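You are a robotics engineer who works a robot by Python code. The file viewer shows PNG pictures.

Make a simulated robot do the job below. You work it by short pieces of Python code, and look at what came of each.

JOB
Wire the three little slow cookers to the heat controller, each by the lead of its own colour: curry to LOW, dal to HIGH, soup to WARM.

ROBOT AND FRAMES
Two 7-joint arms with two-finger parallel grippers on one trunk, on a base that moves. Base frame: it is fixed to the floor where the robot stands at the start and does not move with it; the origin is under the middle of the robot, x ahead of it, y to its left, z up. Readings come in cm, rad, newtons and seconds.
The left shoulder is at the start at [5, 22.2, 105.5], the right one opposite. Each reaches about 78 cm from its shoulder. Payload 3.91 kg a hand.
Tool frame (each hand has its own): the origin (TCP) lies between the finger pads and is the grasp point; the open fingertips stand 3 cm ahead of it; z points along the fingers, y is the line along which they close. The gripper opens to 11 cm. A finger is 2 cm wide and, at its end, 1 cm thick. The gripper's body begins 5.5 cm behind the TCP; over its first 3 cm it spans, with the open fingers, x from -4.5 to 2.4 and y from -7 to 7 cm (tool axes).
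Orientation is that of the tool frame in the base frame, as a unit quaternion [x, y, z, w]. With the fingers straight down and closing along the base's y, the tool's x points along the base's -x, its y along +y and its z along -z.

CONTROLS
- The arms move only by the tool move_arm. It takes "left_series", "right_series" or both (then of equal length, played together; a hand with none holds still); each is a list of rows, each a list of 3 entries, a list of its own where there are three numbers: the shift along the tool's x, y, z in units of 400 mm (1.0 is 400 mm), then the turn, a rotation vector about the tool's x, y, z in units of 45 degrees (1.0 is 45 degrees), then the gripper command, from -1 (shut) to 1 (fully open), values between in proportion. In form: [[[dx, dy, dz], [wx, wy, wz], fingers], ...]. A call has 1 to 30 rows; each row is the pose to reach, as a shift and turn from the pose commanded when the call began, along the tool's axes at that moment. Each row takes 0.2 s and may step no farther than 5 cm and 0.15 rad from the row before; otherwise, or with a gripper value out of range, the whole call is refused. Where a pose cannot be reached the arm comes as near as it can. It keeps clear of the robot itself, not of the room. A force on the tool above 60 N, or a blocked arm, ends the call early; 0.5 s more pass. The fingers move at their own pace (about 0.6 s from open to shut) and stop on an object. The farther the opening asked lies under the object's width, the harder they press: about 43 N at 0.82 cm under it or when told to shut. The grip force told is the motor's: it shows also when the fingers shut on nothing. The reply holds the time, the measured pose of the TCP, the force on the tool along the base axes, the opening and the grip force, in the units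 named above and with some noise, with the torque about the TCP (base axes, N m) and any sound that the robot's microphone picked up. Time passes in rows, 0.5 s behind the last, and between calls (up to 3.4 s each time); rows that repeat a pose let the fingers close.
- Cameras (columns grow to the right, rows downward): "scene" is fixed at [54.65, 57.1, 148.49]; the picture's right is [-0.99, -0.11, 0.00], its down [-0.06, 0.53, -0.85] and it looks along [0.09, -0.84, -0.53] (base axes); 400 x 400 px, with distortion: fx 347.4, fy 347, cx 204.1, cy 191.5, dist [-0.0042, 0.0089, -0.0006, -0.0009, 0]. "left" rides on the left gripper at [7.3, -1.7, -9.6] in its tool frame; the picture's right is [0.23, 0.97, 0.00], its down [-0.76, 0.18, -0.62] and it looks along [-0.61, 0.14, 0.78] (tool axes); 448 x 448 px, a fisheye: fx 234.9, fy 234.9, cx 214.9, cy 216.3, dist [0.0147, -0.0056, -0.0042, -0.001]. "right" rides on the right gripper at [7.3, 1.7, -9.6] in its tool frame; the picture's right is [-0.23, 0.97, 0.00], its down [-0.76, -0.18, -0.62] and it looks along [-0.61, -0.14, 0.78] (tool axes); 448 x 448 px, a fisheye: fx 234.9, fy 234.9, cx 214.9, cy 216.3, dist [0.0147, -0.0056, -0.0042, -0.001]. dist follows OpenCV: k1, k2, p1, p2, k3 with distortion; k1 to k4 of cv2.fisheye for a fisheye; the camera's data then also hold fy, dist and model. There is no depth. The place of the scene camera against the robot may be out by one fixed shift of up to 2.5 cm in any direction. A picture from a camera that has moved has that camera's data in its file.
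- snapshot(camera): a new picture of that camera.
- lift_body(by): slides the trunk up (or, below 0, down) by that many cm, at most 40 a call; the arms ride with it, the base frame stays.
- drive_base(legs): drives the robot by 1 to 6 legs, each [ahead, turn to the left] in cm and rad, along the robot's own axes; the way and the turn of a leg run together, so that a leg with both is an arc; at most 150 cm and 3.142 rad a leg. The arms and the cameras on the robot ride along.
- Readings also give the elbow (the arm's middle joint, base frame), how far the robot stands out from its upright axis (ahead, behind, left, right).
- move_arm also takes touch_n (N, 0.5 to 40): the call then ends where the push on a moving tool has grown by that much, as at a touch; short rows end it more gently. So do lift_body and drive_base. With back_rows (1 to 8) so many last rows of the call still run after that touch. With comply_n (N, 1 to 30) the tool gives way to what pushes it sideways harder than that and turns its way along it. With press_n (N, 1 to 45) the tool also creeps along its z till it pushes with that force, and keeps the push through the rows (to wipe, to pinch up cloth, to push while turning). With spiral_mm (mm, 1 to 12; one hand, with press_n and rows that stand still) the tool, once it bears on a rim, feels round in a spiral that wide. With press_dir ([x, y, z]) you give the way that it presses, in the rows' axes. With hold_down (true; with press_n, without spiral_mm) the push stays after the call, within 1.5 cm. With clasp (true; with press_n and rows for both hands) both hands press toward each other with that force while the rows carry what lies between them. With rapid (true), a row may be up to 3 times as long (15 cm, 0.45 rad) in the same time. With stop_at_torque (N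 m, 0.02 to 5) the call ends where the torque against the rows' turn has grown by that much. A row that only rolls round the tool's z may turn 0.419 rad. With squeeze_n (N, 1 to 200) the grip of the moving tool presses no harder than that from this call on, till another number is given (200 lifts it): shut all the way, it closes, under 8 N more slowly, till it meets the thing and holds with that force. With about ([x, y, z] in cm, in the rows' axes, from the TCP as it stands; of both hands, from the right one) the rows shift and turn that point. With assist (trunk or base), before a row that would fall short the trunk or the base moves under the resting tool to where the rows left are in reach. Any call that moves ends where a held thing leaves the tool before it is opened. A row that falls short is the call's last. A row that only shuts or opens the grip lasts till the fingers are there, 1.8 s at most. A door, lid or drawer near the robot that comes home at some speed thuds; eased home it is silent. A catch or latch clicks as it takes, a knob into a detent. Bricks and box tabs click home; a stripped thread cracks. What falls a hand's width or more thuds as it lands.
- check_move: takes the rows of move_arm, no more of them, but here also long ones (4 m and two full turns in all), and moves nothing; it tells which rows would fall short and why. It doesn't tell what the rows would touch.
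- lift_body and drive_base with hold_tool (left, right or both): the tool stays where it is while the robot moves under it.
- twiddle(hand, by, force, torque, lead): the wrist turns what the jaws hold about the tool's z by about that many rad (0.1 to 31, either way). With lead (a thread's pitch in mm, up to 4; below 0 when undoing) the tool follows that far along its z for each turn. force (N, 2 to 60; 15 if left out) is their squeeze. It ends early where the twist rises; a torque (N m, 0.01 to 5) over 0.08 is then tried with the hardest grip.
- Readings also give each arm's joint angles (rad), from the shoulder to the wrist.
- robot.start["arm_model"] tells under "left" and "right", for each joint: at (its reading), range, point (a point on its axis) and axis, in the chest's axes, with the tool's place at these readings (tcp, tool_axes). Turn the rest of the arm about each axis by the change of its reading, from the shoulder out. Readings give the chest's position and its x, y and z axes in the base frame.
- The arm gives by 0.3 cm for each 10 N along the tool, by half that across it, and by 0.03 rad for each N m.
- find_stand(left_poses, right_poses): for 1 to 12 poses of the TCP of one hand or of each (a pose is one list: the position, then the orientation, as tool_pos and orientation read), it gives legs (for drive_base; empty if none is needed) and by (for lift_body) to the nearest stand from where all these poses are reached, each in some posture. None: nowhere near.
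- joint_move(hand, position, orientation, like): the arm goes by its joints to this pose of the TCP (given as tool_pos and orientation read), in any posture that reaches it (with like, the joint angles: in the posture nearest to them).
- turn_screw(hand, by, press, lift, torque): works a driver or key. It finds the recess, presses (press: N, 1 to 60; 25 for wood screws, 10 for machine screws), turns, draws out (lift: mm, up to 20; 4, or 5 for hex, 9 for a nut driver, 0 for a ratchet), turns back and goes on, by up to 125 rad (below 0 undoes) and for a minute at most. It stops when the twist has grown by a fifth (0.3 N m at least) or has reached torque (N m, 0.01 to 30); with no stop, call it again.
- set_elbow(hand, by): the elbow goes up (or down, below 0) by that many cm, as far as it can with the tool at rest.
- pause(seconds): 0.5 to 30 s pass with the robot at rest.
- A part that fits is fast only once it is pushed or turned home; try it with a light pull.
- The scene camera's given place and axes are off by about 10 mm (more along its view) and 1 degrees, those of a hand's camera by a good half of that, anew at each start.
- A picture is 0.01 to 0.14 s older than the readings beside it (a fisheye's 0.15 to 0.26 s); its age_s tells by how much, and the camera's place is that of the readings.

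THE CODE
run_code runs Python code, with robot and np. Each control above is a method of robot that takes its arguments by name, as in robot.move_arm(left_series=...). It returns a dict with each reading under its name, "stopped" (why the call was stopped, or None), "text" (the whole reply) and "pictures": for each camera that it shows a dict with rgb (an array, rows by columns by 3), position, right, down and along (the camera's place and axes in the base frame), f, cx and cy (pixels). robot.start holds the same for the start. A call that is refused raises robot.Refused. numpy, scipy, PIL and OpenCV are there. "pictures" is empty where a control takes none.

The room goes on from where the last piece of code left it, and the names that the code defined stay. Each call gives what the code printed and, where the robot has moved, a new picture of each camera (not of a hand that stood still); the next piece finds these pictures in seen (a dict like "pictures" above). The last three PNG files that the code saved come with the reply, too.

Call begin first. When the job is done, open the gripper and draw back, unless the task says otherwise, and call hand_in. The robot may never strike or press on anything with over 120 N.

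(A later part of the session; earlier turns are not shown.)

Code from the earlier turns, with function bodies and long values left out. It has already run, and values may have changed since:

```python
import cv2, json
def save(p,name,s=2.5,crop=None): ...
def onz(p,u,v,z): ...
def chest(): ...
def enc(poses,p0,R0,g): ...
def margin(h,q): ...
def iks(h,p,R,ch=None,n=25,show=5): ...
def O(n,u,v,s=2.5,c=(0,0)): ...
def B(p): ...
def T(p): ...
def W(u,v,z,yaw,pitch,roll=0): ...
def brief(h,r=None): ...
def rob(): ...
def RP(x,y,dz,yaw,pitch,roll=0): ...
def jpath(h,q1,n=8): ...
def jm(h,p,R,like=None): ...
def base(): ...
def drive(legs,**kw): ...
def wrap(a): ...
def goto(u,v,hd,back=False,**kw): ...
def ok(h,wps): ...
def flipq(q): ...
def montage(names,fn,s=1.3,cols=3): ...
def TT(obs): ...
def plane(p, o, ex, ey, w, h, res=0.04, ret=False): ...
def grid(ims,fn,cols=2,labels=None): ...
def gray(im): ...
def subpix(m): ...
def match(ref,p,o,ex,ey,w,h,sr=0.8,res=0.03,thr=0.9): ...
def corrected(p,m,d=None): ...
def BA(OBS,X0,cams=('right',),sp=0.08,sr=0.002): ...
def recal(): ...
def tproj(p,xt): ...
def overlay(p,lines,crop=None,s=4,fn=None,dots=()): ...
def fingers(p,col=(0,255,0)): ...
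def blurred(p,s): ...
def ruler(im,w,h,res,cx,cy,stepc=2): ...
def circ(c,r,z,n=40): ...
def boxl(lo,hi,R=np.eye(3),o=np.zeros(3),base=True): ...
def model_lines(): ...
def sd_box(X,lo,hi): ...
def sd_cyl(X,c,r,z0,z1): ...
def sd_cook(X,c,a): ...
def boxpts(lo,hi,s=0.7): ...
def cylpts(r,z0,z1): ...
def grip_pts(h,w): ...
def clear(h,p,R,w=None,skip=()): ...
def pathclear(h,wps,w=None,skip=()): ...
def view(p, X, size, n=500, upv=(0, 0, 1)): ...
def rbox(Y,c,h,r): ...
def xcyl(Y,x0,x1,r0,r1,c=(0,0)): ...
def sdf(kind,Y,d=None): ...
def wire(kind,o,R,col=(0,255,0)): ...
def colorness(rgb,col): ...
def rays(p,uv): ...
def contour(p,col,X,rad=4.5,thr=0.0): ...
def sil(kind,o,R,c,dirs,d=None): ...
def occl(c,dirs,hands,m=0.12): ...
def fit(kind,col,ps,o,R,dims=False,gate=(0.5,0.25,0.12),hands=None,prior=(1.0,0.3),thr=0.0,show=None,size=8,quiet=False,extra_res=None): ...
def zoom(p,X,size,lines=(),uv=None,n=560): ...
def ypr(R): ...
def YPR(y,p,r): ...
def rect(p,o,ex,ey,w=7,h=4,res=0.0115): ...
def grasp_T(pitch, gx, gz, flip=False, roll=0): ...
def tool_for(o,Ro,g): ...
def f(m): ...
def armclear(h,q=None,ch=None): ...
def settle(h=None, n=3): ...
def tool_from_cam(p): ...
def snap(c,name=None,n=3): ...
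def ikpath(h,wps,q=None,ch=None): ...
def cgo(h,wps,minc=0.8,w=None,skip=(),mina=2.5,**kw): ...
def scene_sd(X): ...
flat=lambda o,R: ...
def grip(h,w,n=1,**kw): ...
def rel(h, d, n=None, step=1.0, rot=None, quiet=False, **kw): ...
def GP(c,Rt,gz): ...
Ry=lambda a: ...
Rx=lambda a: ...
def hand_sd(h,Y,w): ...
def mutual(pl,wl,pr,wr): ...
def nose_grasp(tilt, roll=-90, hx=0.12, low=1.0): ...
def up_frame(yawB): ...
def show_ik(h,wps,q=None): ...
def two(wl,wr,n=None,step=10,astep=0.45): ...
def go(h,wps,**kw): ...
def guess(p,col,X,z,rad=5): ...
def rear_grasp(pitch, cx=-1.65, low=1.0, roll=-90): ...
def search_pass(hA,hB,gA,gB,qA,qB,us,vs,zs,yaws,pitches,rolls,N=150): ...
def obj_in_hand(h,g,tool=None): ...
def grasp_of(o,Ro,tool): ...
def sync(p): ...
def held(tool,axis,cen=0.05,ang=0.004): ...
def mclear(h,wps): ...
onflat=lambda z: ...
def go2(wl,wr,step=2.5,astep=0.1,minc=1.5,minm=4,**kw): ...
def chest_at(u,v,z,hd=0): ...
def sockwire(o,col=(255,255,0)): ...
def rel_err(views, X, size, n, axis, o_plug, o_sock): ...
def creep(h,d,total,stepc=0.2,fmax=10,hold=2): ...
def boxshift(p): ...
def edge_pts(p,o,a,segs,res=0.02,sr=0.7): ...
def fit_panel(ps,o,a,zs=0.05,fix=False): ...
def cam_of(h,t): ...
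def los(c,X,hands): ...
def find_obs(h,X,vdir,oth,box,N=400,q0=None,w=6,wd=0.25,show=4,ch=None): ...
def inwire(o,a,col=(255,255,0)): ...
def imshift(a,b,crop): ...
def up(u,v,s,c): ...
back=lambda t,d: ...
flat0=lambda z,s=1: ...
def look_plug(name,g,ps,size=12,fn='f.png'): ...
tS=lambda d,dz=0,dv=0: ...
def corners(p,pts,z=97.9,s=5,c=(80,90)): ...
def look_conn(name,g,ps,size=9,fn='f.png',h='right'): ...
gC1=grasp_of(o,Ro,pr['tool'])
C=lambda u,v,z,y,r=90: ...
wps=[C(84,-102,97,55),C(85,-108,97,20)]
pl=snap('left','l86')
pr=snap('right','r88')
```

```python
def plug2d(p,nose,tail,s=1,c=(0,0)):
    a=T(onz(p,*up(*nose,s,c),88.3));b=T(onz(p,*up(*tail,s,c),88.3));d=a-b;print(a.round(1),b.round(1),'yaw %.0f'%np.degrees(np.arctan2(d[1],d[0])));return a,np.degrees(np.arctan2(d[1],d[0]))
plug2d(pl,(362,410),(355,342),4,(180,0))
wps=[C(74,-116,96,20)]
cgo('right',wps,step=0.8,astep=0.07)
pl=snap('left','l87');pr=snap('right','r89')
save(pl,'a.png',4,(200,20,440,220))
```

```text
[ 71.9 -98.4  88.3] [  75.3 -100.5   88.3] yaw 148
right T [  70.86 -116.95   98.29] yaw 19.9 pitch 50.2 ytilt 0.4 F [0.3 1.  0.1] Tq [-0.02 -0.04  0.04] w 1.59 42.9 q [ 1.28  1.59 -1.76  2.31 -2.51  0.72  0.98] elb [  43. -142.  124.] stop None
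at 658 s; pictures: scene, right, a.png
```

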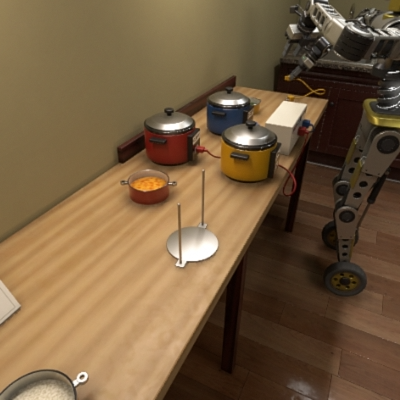

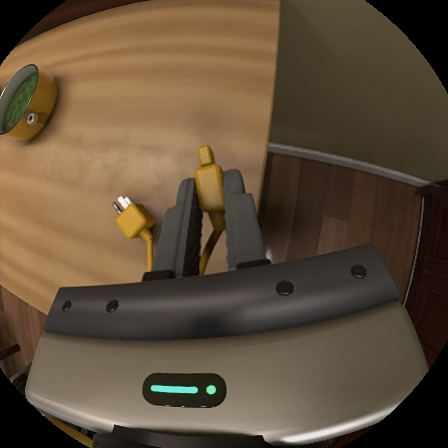

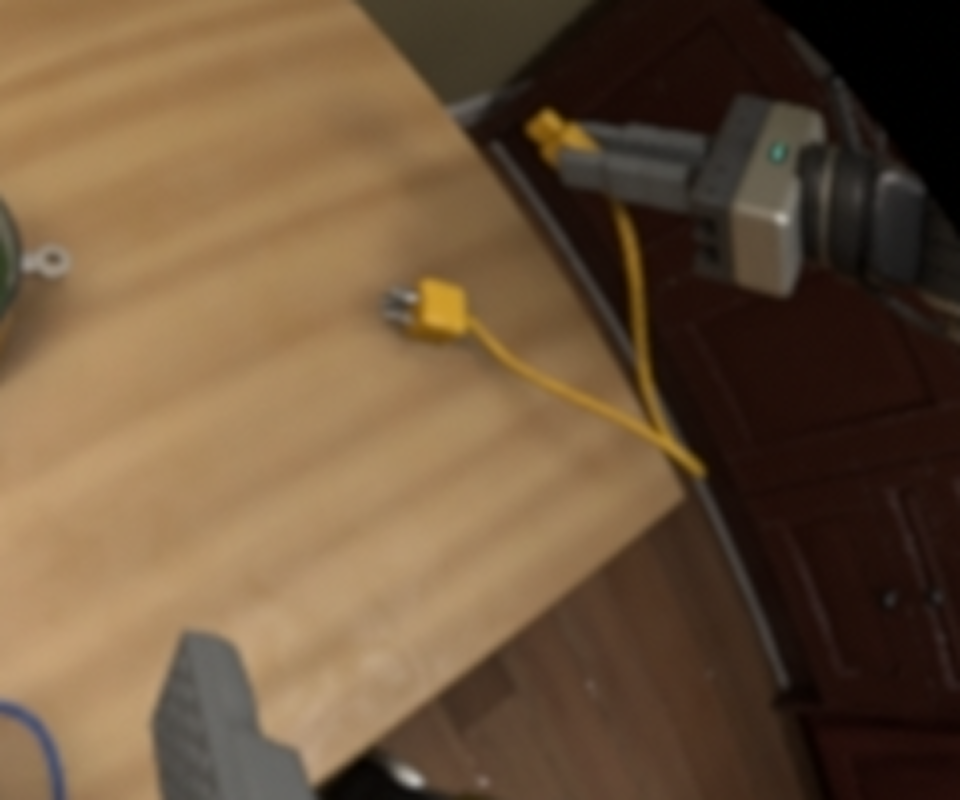

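```python
plug2d(pl,(410,308),(480,322),4,(200,20))
yp,Ryp=fit('plug','y',[pr,pl],T(onz(pr,125,209,88.3)),YPR(62,0,90),thr=0.0,gate=(0.8,0.4,0.2),extra_res=onflat(88.3),show='f.png')
drive([[-4,0],[0,-24],[-4,0]],hold_tool='right');brief('right');brief('left')
```

```text
[  69.7 -106.2   88.3] [  67.2 -110.    88.3] yaw 56
plug o [  69.7  -106.64   88.31] ypr [48.6 -0.  90. ] n [124, 38] med res 0.037 
stop None
robot u,v,hd [ 18.7 -92. ] -12.2 chest [ 18.7 -92.3 124.2] out [59.5, 29.3, 51.8, 47.6] [-48.4, -0.2]
right T [  70.92 -117.02   98.28] yaw 19.9 pitch 50.1 ytilt 0.2 F [ 0.   0.  -1.8] Tq [-0.01 -0.03 -0.01] w 1.59 43.5 q [ 1.44  0.74 -1.76  1.66 -2.09  0.69  0.61] elb [  38. -138.  121.] stop None
left T [ 60.24 -90.36 118.03] yaw -68.7 pitch 55.2 ytilt 0.1 F [-0.4 -0.  -0.2] Tq [ 0.02  0.02 -0.02] w 4.02 0.1 q [ 1.69  0.96 -1.35  2.17 -1.48  1.2   0.27] elb [ 51. -53. 127.] stop None
at 664 s; pictures: scene, left, f.png
```

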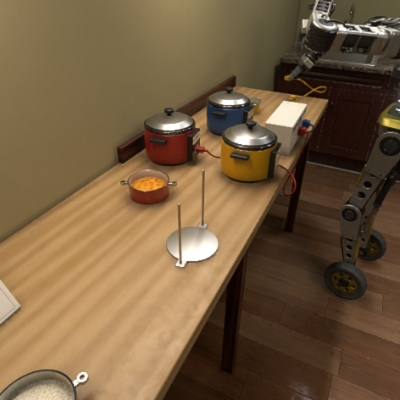

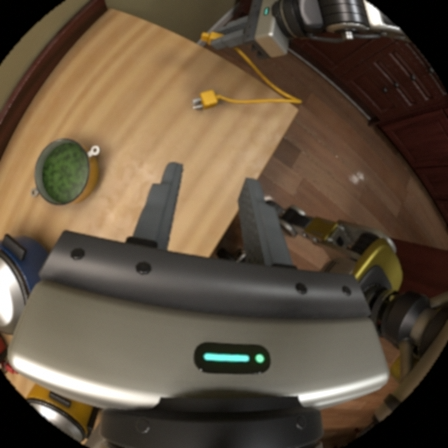

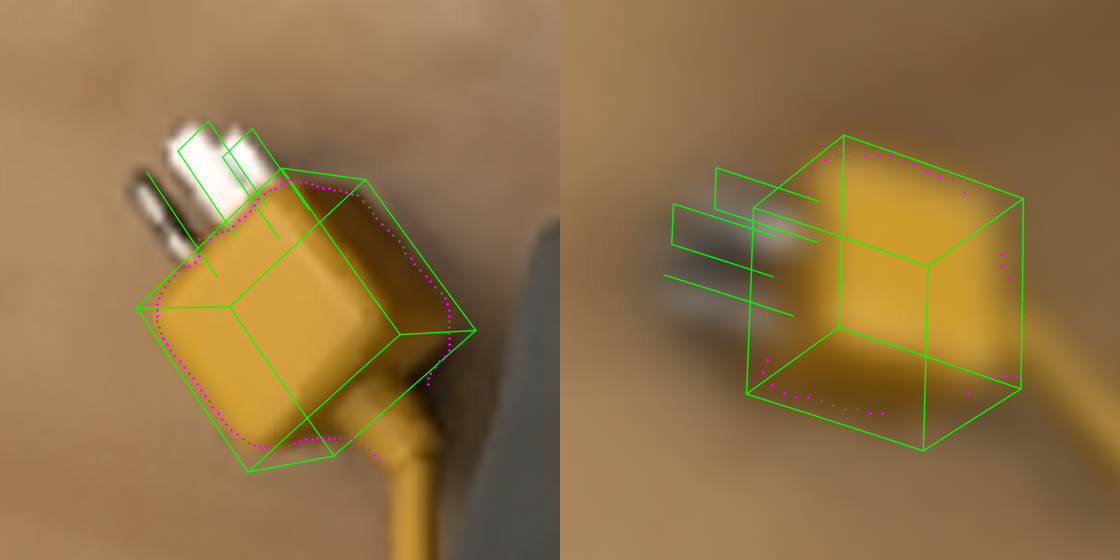

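```python
wps=[C(73,-117,101,5,108),C(72,-118,103,-10,120)]
show_ik('right',wps);print(mclear('right',wps))
cgo('right',wps,step=0.6,astep=0.04)
pl=snap('left','l88');pr=snap('right','r90')
save(pl,'a.png',4,(140,0,380,200))
```

```text
right err 0.00 min margin 0.64 arm (23.1, 'table') end [ 1.38  0.93 -1.55  1.87 -2.15  0.71  1.32]
(20.5, 'fing', 'body')
right T [  68.41 -118.55  105.26] yaw -9.9 pitch 49.9 ytilt -30.0 F [ 0.5 -0.2  0.1] Tq [-0.02 -0.01  0.06] w 1.59 42.9 q [ 1.37  0.94 -1.53  1.88 -2.14  0.72  1.31] elb [  32. -141.  120.] stop None
at 669 s; pictures: scene, right, a.png
```

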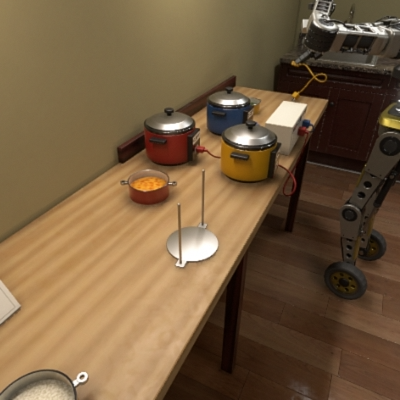

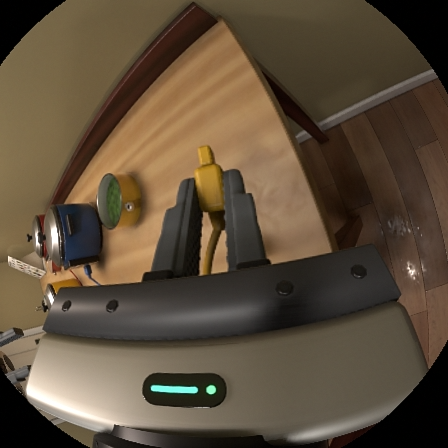

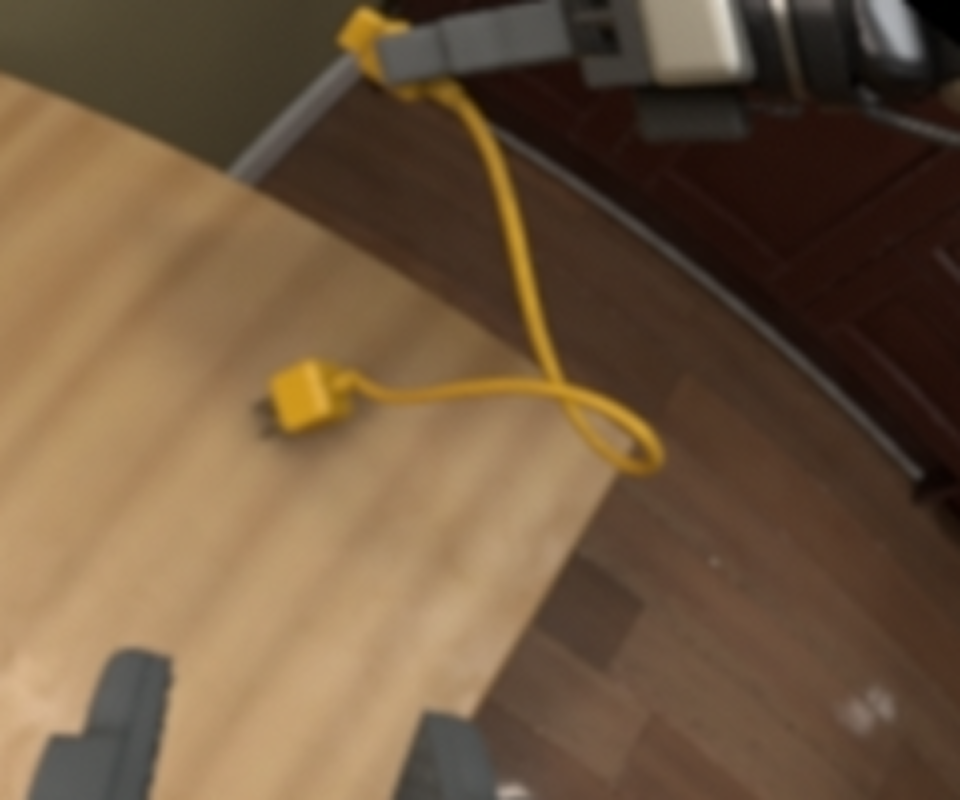

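```python
cgo('left',[W(66,-80,118,-80,50)])
wps=[C(73,-117,99,5,90),C(73,-114,100,0,65),C(73,-112,101,-5,45)]
show_ik('right',wps);print(mclear('right',wps))
cgo('right',wps,step=0.7,astep=0.05)
pl=snap('left','l89');pr=snap('right','r91')
save(pl,'a.png',4,(110,0,350,200))
```

```text
left T [ 65.92 -79.86 117.86] yaw -80.0 pitch 49.9 ytilt -0.0 F [-0.  -0.2  0.3] Tq [ 0.    0.02 -0.03] w 4.02 0.0 q [ 1.54  1.24 -1.25  1.93 -1.16  1.22 -0.5 ] elb [ 45. -47. 124.] stop None
right err 0.00 min margin 0.30 arm (20.8, 'table') end [ 1.56  0.13 -1.93  1.55 -2.46  1.71  1.11]
(12.16, 'fing', 'wrist')
right T [  69.87 -109.85  102.56] yaw -4.8 pitch 50.2 ytilt 45.2 F [-0.2  0.3 -0.8] Tq [-0.01  0.04  0.02] w 1.59 42.9 q [ 1.57  0.12 -1.95  1.55 -2.44  1.7   1.12] elb [  47. -123.  123.] stop None
at 678 s; pictures: scene, right, left, a.png
```

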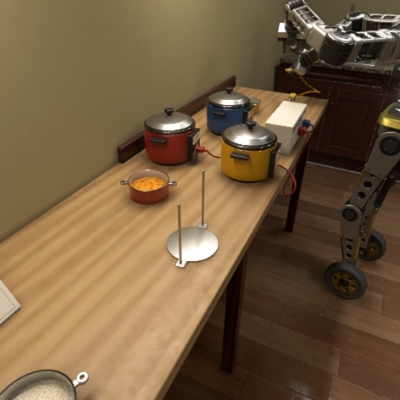

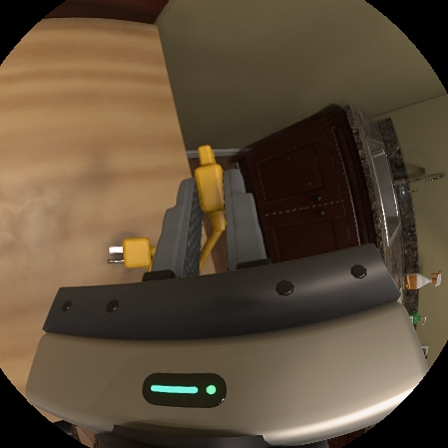

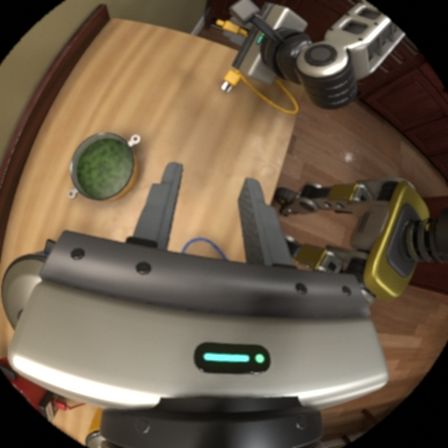

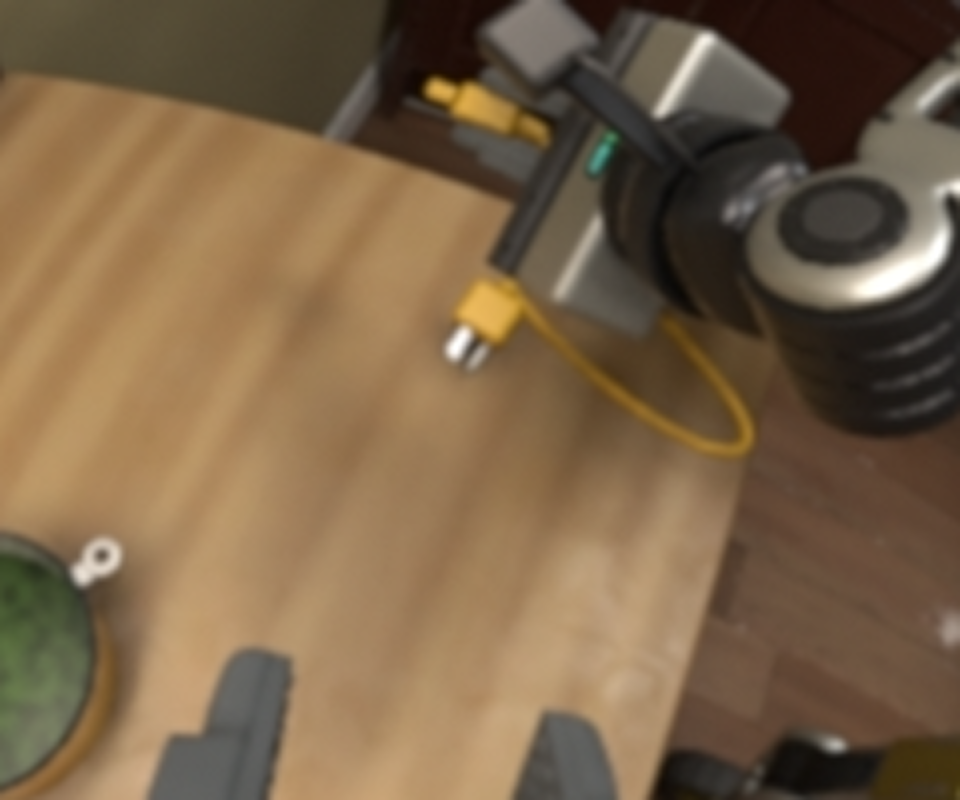

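```python
plug2d(pl,(470,338),(505,283),4,(110,0))
wps=[C(66,-110,101,-8,42)]
show_ik('right',wps);print(mclear('right',wps))
cgo('right',wps,step=0.5,astep=0.05)
pl=snap('left','l90');pr=snap('right','r92')
save(pl,'a.png',4,(140,0,380,200))
```

```text
[  68.3 -108.2   88.3] [  67.8 -112.6   88.3] yaw 84
right err 0.00 min margin 0.06 arm (20.2, 'table') end [ 1.54  0.08 -1.95  1.74 -2.4   1.95  1.28]
(11.91, 'fing', 'wrist')
right T [  63.13 -107.76  102.52] yaw -8.1 pitch 50.0 ytilt 47.8 F [ 1.1  0.3 -0.7] Tq [-0.   -0.02 -0.01] w 1.59 43.2 q [ 1.69  0.02 -2.08  1.75 -2.23  1.83  1.4 ] elb [  48. -120.  127.] stop None
at 681 s; pictures: scene, right, a.png
```

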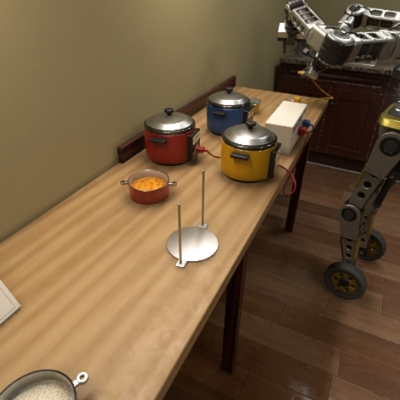

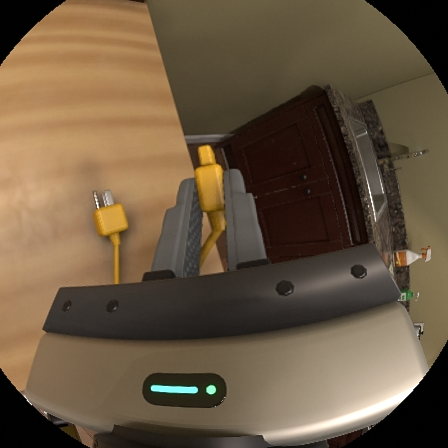

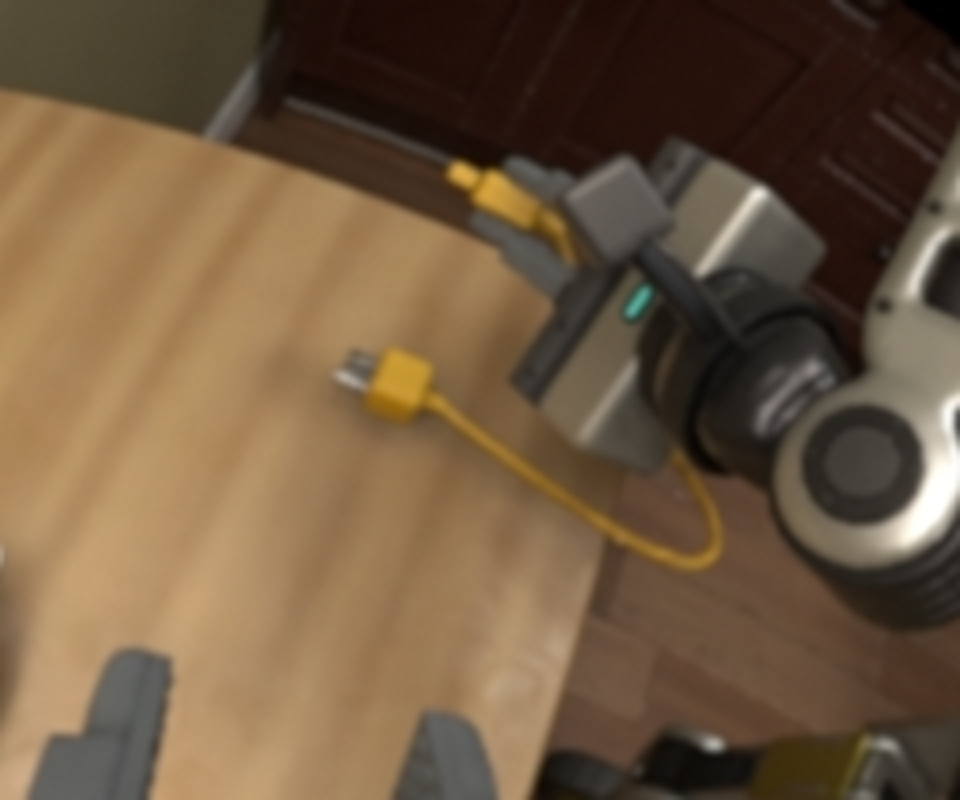

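```python
yp,Ryp=fit('plug','y',[pr,pl],T(onz(pr,108,208,88.3)),YPR(0,0,90),thr=0.0,gate=(0.8,0.4,0.2),extra_res=onflat(88.3),show='f.png')
wps=[C(66.5,-118,101,-6,55),C(66,-126,101,-3,68)]
show_ik('right',wps)
cgo('right',wps,step=0.7,astep=0.05)
pl=snap('left','l91');pr=snap('right','r93')
save(pl,'a.png',4,(140,0,380,200))
```

```text
plug o [  66.6  -106.37   88.29] ypr [-0.1 -0.  90. ] n [141, 41] med res 0.021 
right err 0.00 min margin 0.25 arm (21.2, 'table') end [ 1.83  0.82 -2.16  2.08 -2.45  1.2   1.25]
right T [  62.75 -125.04  103.06] yaw -3.3 pitch 50.0 ytilt 22.5 F [ 0.4  0.4 -1.1] Tq [-0.   -0.04 -0.04] w 1.59 42.8 q [ 1.84  0.81 -2.18  2.08 -2.46  1.2   1.27] elb [  35. -139.  129.] stop None
at 687 s; pictures: scene, right, f.png, a.png
```

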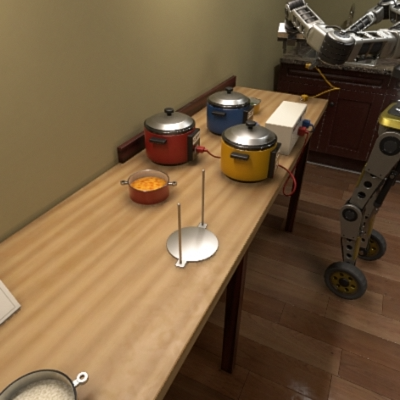

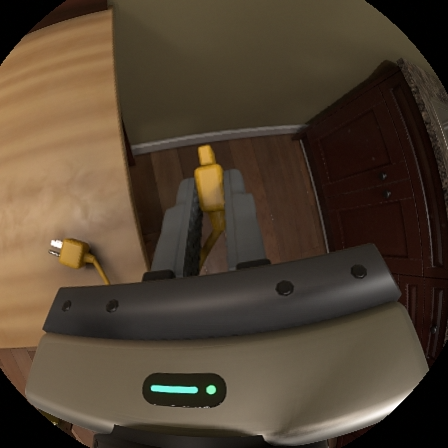

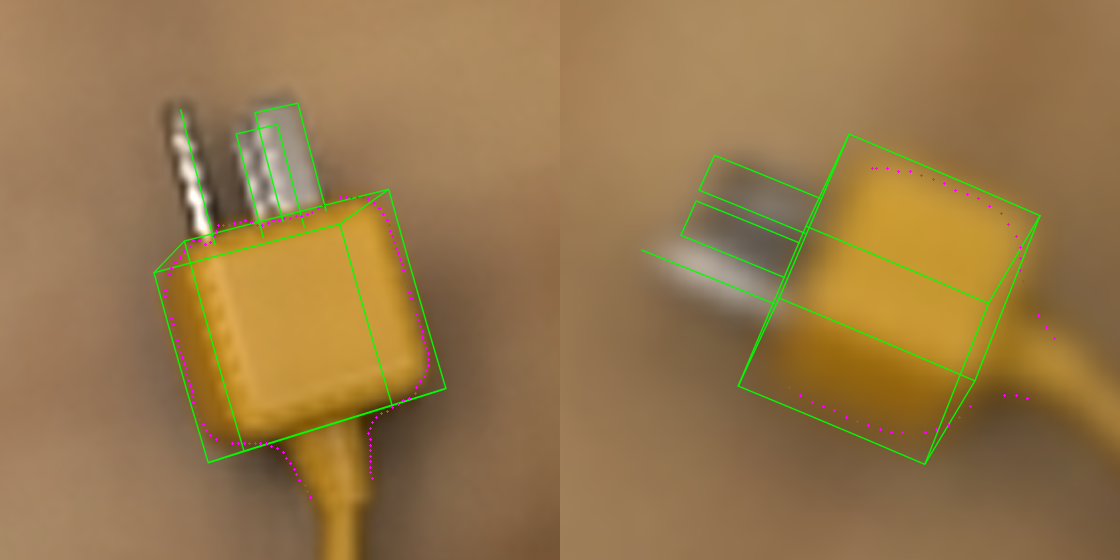

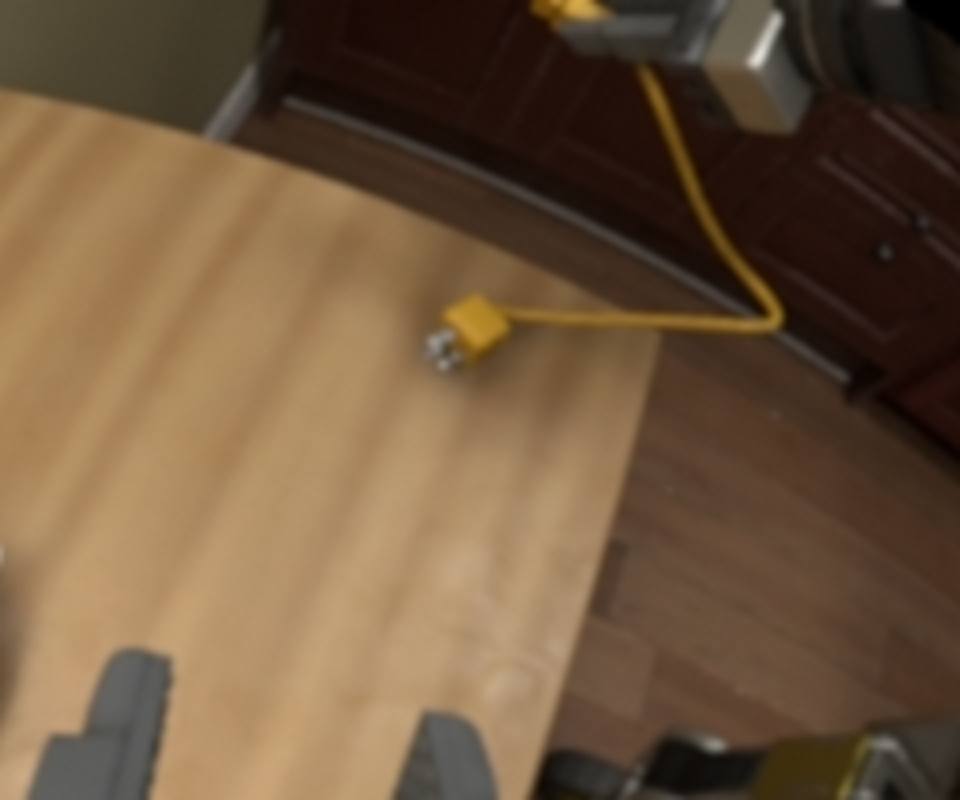

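```python
plug2d(pl,(455,338),(497,310),4,(140,0))
P0=np.array([74,-100,88.3])
def Ct(tail,y,r=90):
    R=YPR(y,0,r);return tool_for(np.array(tail,float)+R[:,0]*4.4,R,gC1)
for pit in (35,50):
  g=rear_grasp(pit,-0.35,low=1.05)
  for py in (0,20):
    t=tool_for(P0,YPR(py,0,90),g);t2=(t[0]+[0,0,5],t[1])
    for lat,z in((10,93),(12,94),(14,95)):
        print(pit,py,lat,[ (y,min(mutual(t,4.3,Ct(P0*[1,1,0]+[-4,-lat,z],y),1.6)[0][0],mutual(t2,4.3,Ct(P0*[1,1,0]+[-4,-lat,z],y),1.6)[0][0])) for y in (20,40,60,80)])
```

```text
[  63.1 -110.9   88.3] [  61.5 -114.    88.3] yaw 63
35 0 10 [(20, -2.06), (40, -1.21), (60, 0.02), (80, 1.13)]
35 0 12 [(20, -0.79), (40, 0.13), (60, 1.96), (80, 1.64)]
35 0 14 [(20, 1.15), (40, 2.26), (60, 3.99), (80, 3.27)]
35 20 10 [(20, -2.19), (40, -1.84), (60, -1.1), (80, -0.7)]
35 20 12 [(20, -1.31), (40, -0.56), (60, -0.5), (80, -0.44)]
35 20 14 [(20, -0.28), (40, 0.85), (60, 0.99), (80, 0.62)]
50 0 10 [(20, -2.11), (40, -1.18), (60, 0.11), (80, 0.35)]
50 0 12 [(20, -0.87), (40, 0.18), (60, 1.59), (80, 1.17)]
50 0 14 [(20, 0.65), (40, 1.96), (60, 2.96), (80, 2.9)]
50 20 10 [(20, -2.0), (40, -2.11), (60, -1.32), (80, -0.79)]
50 20 12 [(20, -1.3), (40, -0.54), (60, -0.38), (80, -0.47)]
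50 20 14 [(20, -0.1), (40, 1.03), (60, 0.96), (80, 0.55)]
at 687 s; pictures: none, as the robot has not moved
```

```python
cgo('left',[W(66,-72,118,-70,35)])
wps=[C(69,-120,106,0,60),C(73,-114,112,3,50),C(78,-110,116,5,50)]
show_ik('right',wps);print(mclear('right',wps))
cgo('right',wps,step=0.7,astep=0.05)
robot.pause(seconds=2)
pl=snap('left','l92');pr=snap('right','r94')
save(pl,'a.png',4,(140,0,380,200))
```

```text
left T [ 66.05 -72.01 118.2 ] yaw -69.6 pitch 34.8 ytilt -0.0 F [-0.2 -0.2  0. ] Tq [ 0.02  0.01 -0.01] w 4.02 0.1 q [ 1.4   1.58 -1.24  1.97 -0.89  0.95 -0.77] elb [ 36. -43. 125.] stop None
right err 0.00 min margin 0.41 arm (25.9, 'table') end [ 1.99  0.15 -1.95  1.51 -2.09  1.42  0.87]
(22.74, 'fing', 'body')
right T [  74.59 -108.57  117.95] yaw 5.0 pitch 49.7 ytilt 40.0 F [-0.3 -0.  -1.5] Tq [-0.02 -0.01 -0.01] w 1.59 43.3 q [ 1.99  0.14 -1.95  1.51 -2.08  1.42  0.87] elb [  45. -123.  136.] stop None
at 699 s; pictures: scene, right, left, a.png
```

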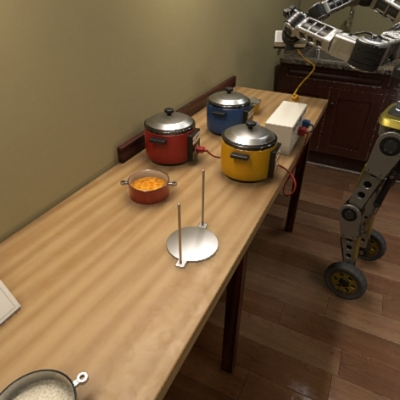

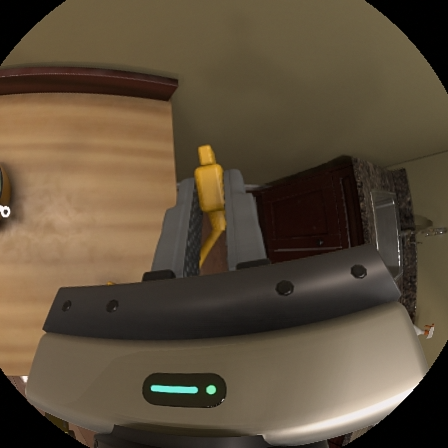

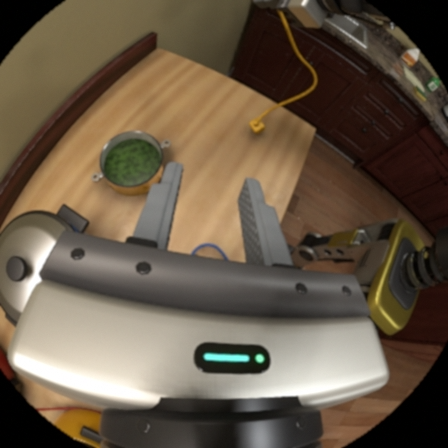

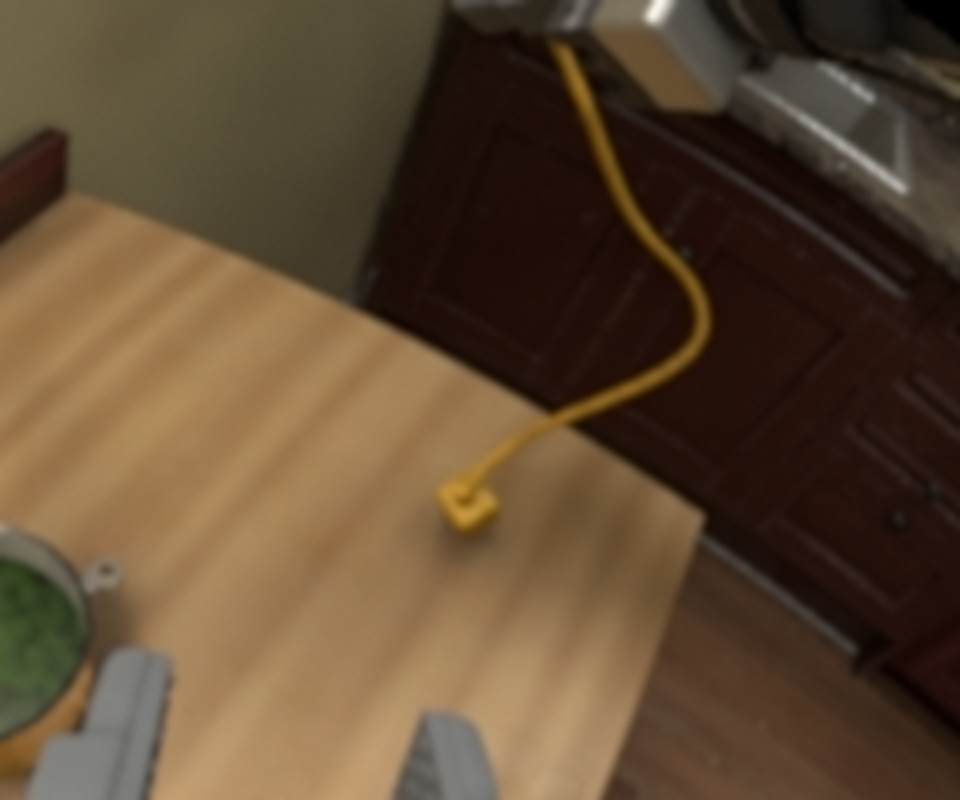

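```python
wps=[C(78,-108,120,15,52),C(77,-99,120,70,55)]
o=show_ik('right',wps);print(mclear('right',wps))
cgo('right',wps,step=0.8,astep=0.04)
wl=[W(69,-82,108,-85,32),W(70,-88,100,-90,30)]
show_ik('left',wl);print(pathclear('left',wl),mclear('left',wl))
cgo('left',wl,step=1.5)
robot.pause(seconds=2)
pl=snap('left','l93');pr=snap('right','r95')
save(pl,'a.png',4,(120,20,360,220))
```

```text
right err 0.00 min margin 0.62 arm (37.3, 'wall') end [ 1.86  0.43 -1.66  1.52 -1.6   0.76 -0.46]
(22.76, 'fing', 'body')
right T [  74.57 -101.81  121.71] yaw 69.8 pitch 49.9 ytilt 35.2 F [-0.8  0.7 -0.5] Tq [ 0.02 -0.    0.  ] w 1.59 42.7 q [ 1.9   0.43 -1.72  1.53 -1.57  0.72 -0.44] elb [  43. -131.  133.] stop None
left err 0.00 min margin 0.57 arm (7.2, 'box') end [ 1.08  0.96 -1.36  1.56 -0.84  0.77 -1.3 ]
[(6.51, 'motor', 'box'), (7.37, 'wrist', 'box'), (7.71, 'body', 'box')] (16.09, 'cam', 'fing')
left T [ 69.85 -88.24  99.84] yaw -90.3 pitch 30.0 ytilt -0.0 F [-0.1 -0.5  0.3] Tq [ 0.03 -0.01 -0.02] w 4.02 0.0 q [ 1.1   0.96 -1.4   1.57 -0.81  0.76 -1.31] elb [ 50. -52. 116.] stop None
at 713 s; pictures: scene, right, left, a.png
```

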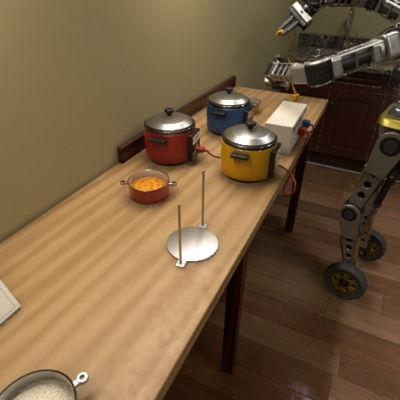

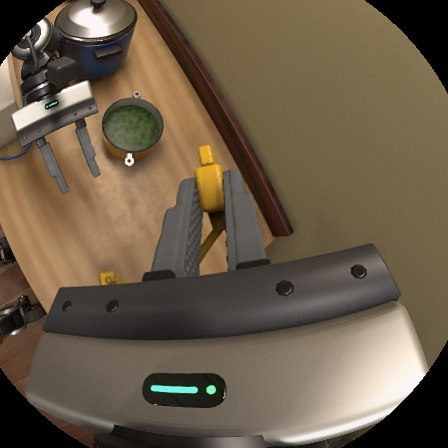

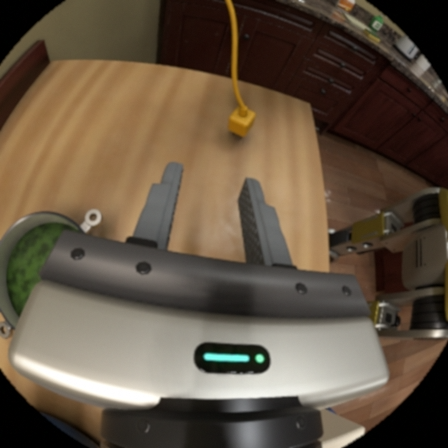

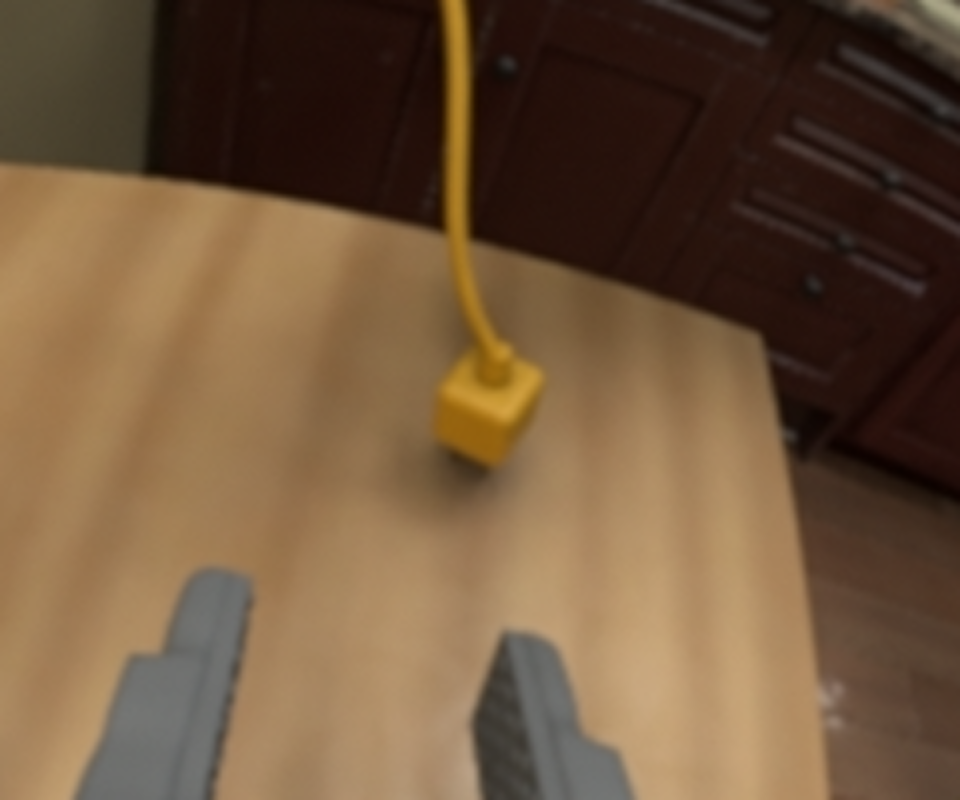

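```python
wps=[C(76,-101,132,70,55)]
o=show_ik('right',wps)
cgo('right',wps,step=0.5)
robot.pause(seconds=4)
ps=[]
for i in range(4):
    ps.append(snap('left','l94_%d'%i,n=1));robot.pause(seconds=0.5)
pr=snap('right','r96')
grid([cv2.resize(p['rgb'][0:160,140:300],None,fx=3.5,fy=3.5,interpolation=cv2.INTER_CUBIC) for p in ps],'f.png',2)
```

```text
right err 0.00 min margin 0.82 arm (37.7, 'wall') end [ 2.05  0.42 -1.57  1.36 -1.33  0.97 -0.64]
right T [  73.61 -103.44  133.91] yaw 70.0 pitch 50.0 ytilt 35.0 F [-1.1 -0.2 -0.9] Tq [ 0.01 -0.04  0.01] w 1.59 42.7 q [ 2.04  0.42 -1.55  1.35 -1.34  0.98 -0.64] elb [  41. -130.  137.] stop None
at 725 s; pictures: scene, right, f.png
```

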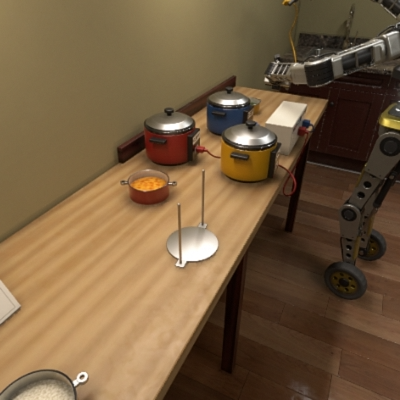

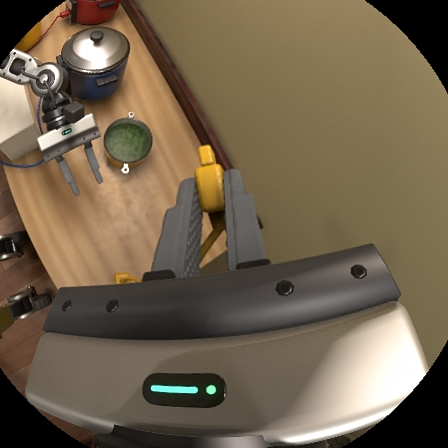

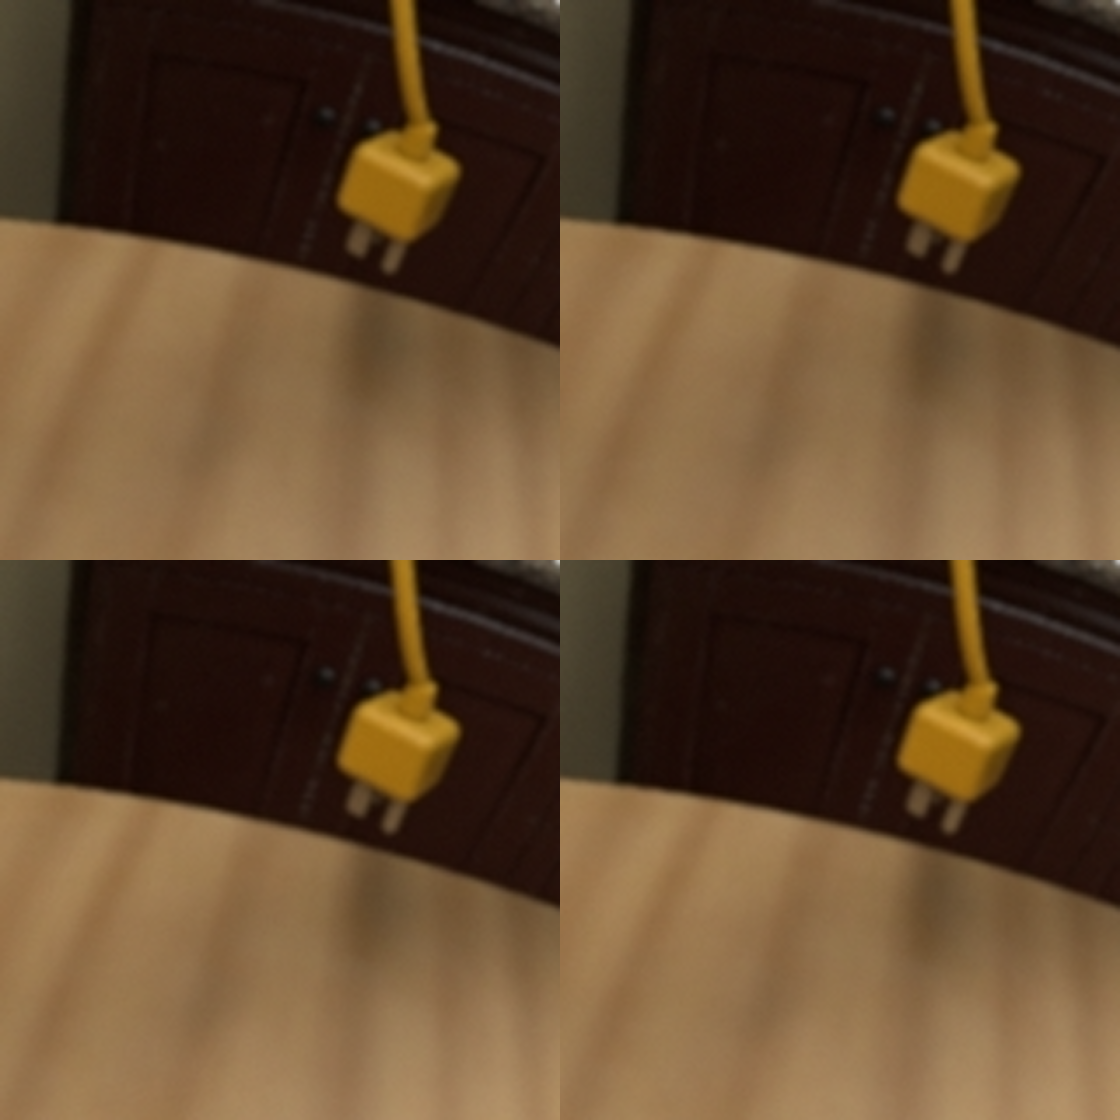

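```python
pl=snap('left','l95',n=4)
X,e=TT([O('l95',415,150,3.5,(140,0)),(pr,124,281)]);print(X,e)
def hang(az): # plug pointing down, its +z face toward azimuth az
    z=np.array([np.cos(np.radians(az)),np.sin(np.radians(az)),0]);x=np.array([0,0,-1.]);return np.array([x,np.cross(z,x),z]).T
ims=[]
for az in (55,145,-35,-125):
    o1,R1=fit('plug','y',[pl,pr],X+[0,0,-3],hang(az),thr=0.0,gate=(1.0,0.5,0.25),prior=(0.6,0.3))
    print(R1.round(2));ims+=[zoom(pl,o1+R1@[-0.7,0,0],9,wire('plug',o1,R1),n=400)]
    if az==55: oh,Rh=o1,R1
ims+=[zoom(pr,oh+Rh@[-0.7,0,0],9,wire('plug',oh,Rh),n=400),zoom(pl,oh+Rh@[-0.7,0,0],9,n=400)]
grid(ims,'f.png',3)
```

```text
[  67.18 -109.61  100.19] [1.9, 1.1]
plug o [  66.9  -109.17   96.86] ypr [143.4  73.4 108. ] n [71, 16] med res 0.090 
[[-0.23 -0.55  0.8 ]
 [ 0.17  0.79  0.59]
 [-0.96  0.27 -0.09]]
plug o [  67.1  -109.36   96.82] ypr [112.1  75.5 -26.2] n [72, 19] med res 0.081 
[[-0.09 -0.67 -0.74]
 [ 0.23 -0.73  0.64]
 [-0.97 -0.11  0.23]]
plug o [  67.1  -109.36   96.82] ypr [112.1  75.5 153.8] n [72, 19] med res 0.081 
[[-0.09  0.67  0.74]
 [ 0.23  0.73 -0.64]
 [-0.97  0.11 -0.23]]
plug o [  66.9  -109.17   96.86] ypr [143.4  73.4 -72. ] n [71, 16] med res 0.090 
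[[-0.23  0.55 -0.8 ]
 [ 0.17 -0.79 -0.59]
 [-0.96 -0.27  0.09]]
at 725 s; pictures: f.png
```

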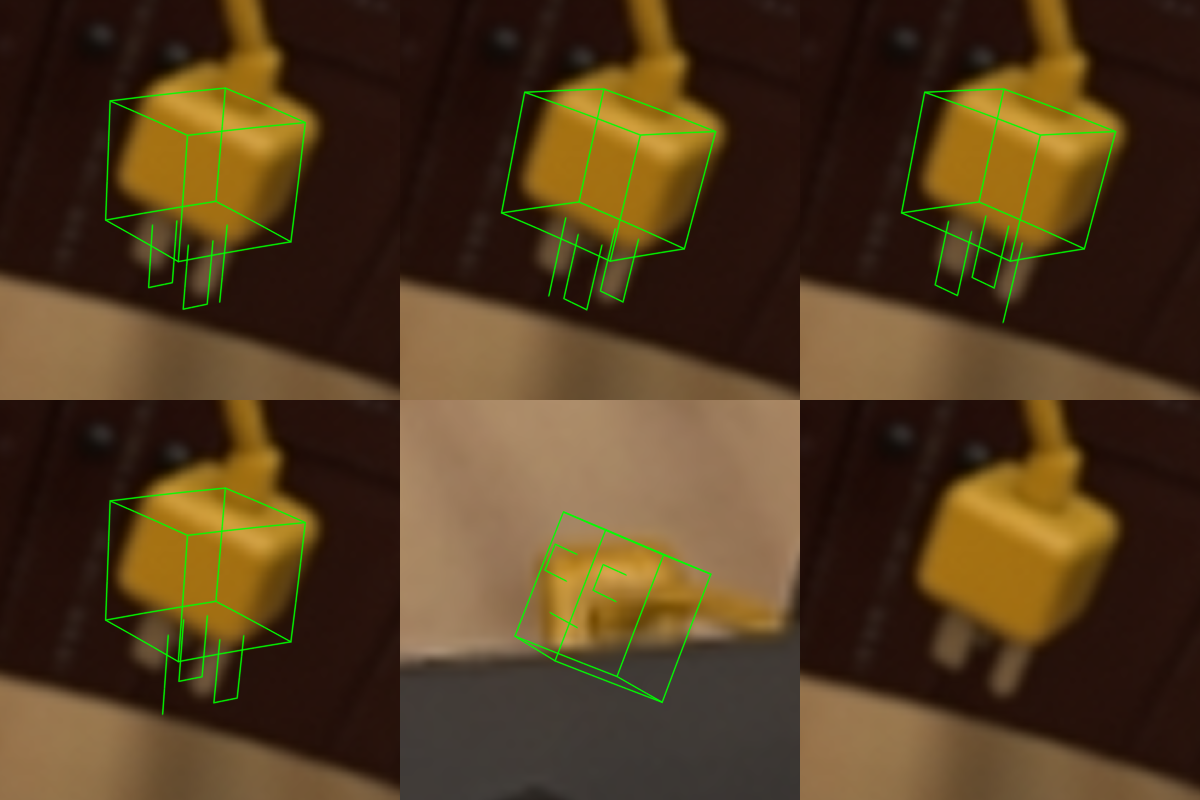

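```python
wl=[W(69,-99,95,-95,18)]
show_ik('left',wl);print(pathclear('left',wl))
cgo('left',wl,step=1.0)
pl2=snap('left','l96',n=4)
ims=[zoom(pl2,oh+[0,0,1],8,n=500)]
for az in (55,145,-35):
    o1,R1=fit('plug','y',[pl2,pl],[67,-109.4,97.2],hang(az),thr=0.0,gate=(1.0,0.5,0.25,0.15),prior=(1,0.5))
    print(R1.round(2));ims+=[zoom(pl2,oh+[0,0,1],8,wire('plug',o1,R1),n=500)]
grid(ims,'f.png',2)
```

```text
left err 0.00 min margin 1.00 arm (0.7, 'box') end [ 0.91  0.6  -1.28  1.28 -0.68  0.76 -1.6 ]
[(4.29, 'body', 'ytin'), (5.42, 'motor', 'table'), (5.72, 'wrist', 'box')]
arm clear (predicted) (0.7, 'box')
Traceback (most recent call last):
  File "code171", line 3, in <module>
    cgo('left',wl,step=1.0)
    ~~~^^^^^^^^^^^^^^^^^^^^
  File "code41", line 14, in cgo
    if a[0]<mina: raise RuntimeError('arm too close')
                  ^^^^^^^^^^^^^^^^^^^^^^^^^^^^^^^^^^^
RuntimeError: arm too close
at 725 s; pictures: none, as the robot has not moved
```

```python
wps=[C(74,-101,141,70,55)]
o=show_ik('right',wps)
cgo('right',wps,step=0.5)
wl=[W(67,-98.5,103,-95,18)]
show_ik('left',wl);print(pathclear('left',wl))
cgo('left',wl,step=1.0)
robot.pause(seconds=2)
pl2=snap('left','l96',n=4);pr=snap('right','r97')
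X0=np.array([65,-109.4,106.2]);ims=[zoom(pl2,X0+[0,0,1],8,n=500)]
for az in (55,145,-35):
    o1,R1=fit('plug','y',[pl2,pr],X0,hang(az),thr=0.0,gate=(1.0,0.5,0.25,0.15),prior=(1,0.5))
    print(R1.round(2));ims+=[zoom(pl2,X0+[0,0,1],8,wire('plug',o1,R1),n=500)]
grid(ims,'f.png',2)
```

```text
right err 0.00 min margin 0.75 arm (39.0, 'wall') end [ 2.18  0.34 -1.47  1.16 -1.23  1.17 -0.71]
right T [  71.59 -103.66  142.81] yaw 70.1 pitch 50.0 ytilt 34.8 F [-0.7  0.6 -0.8] Tq [ 0.02 -0.   -0.02] w 1.59 43.7 q [ 2.18  0.35 -1.48  1.17 -1.22  1.16 -0.71] elb [  40. -128.  141.] stop None
left err 0.00 min margin 0.93 arm (6.8, 'box') end [ 1.05  0.75 -1.33  1.58 -0.73  0.66 -1.36]
[(7.72, 'wrist', 'box'), (7.83, 'motor', 'box'), (8.15, 'motor', 'ytin')]
left T [ 67.07 -98.45 103.28] yaw -94.7 pitch 17.8 ytilt 0.2 F [ 0.5  0.5 -0.5] Tq [0.01 0.   0.01] w 4.02 0.0 q [ 1.05  0.76 -1.33  1.58 -0.72  0.66 -1.36] elb [ 52. -57. 113.] stop None
plug o [  65.25 -109.41  106.28] ypr [-129.3   88.4 -170. ] n [169, 13] med res 0.049 
[[-0.02 -0.65  0.76]
 [-0.02  0.76  0.65]
 [-1.   -0.   -0.03]]
plug o [  65.26 -109.44  106.26] ypr [-107.7   86.3  114.8] n [172, 14] med res 0.043 
[[-0.02 -0.68 -0.74]
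 [-0.06 -0.73  0.68]
 [-1.    0.06 -0.03]]
plug o [  65.26 -109.44  106.26] ypr [-107.7   86.3  -65.2] n [172, 14] med res 0.043 
[[-0.02  0.68  0.74]
 [-0.06  0.73 -0.68]
 [-1.   -0.06  0.03]]
at 735 s; pictures: scene, right, left, f.png
```

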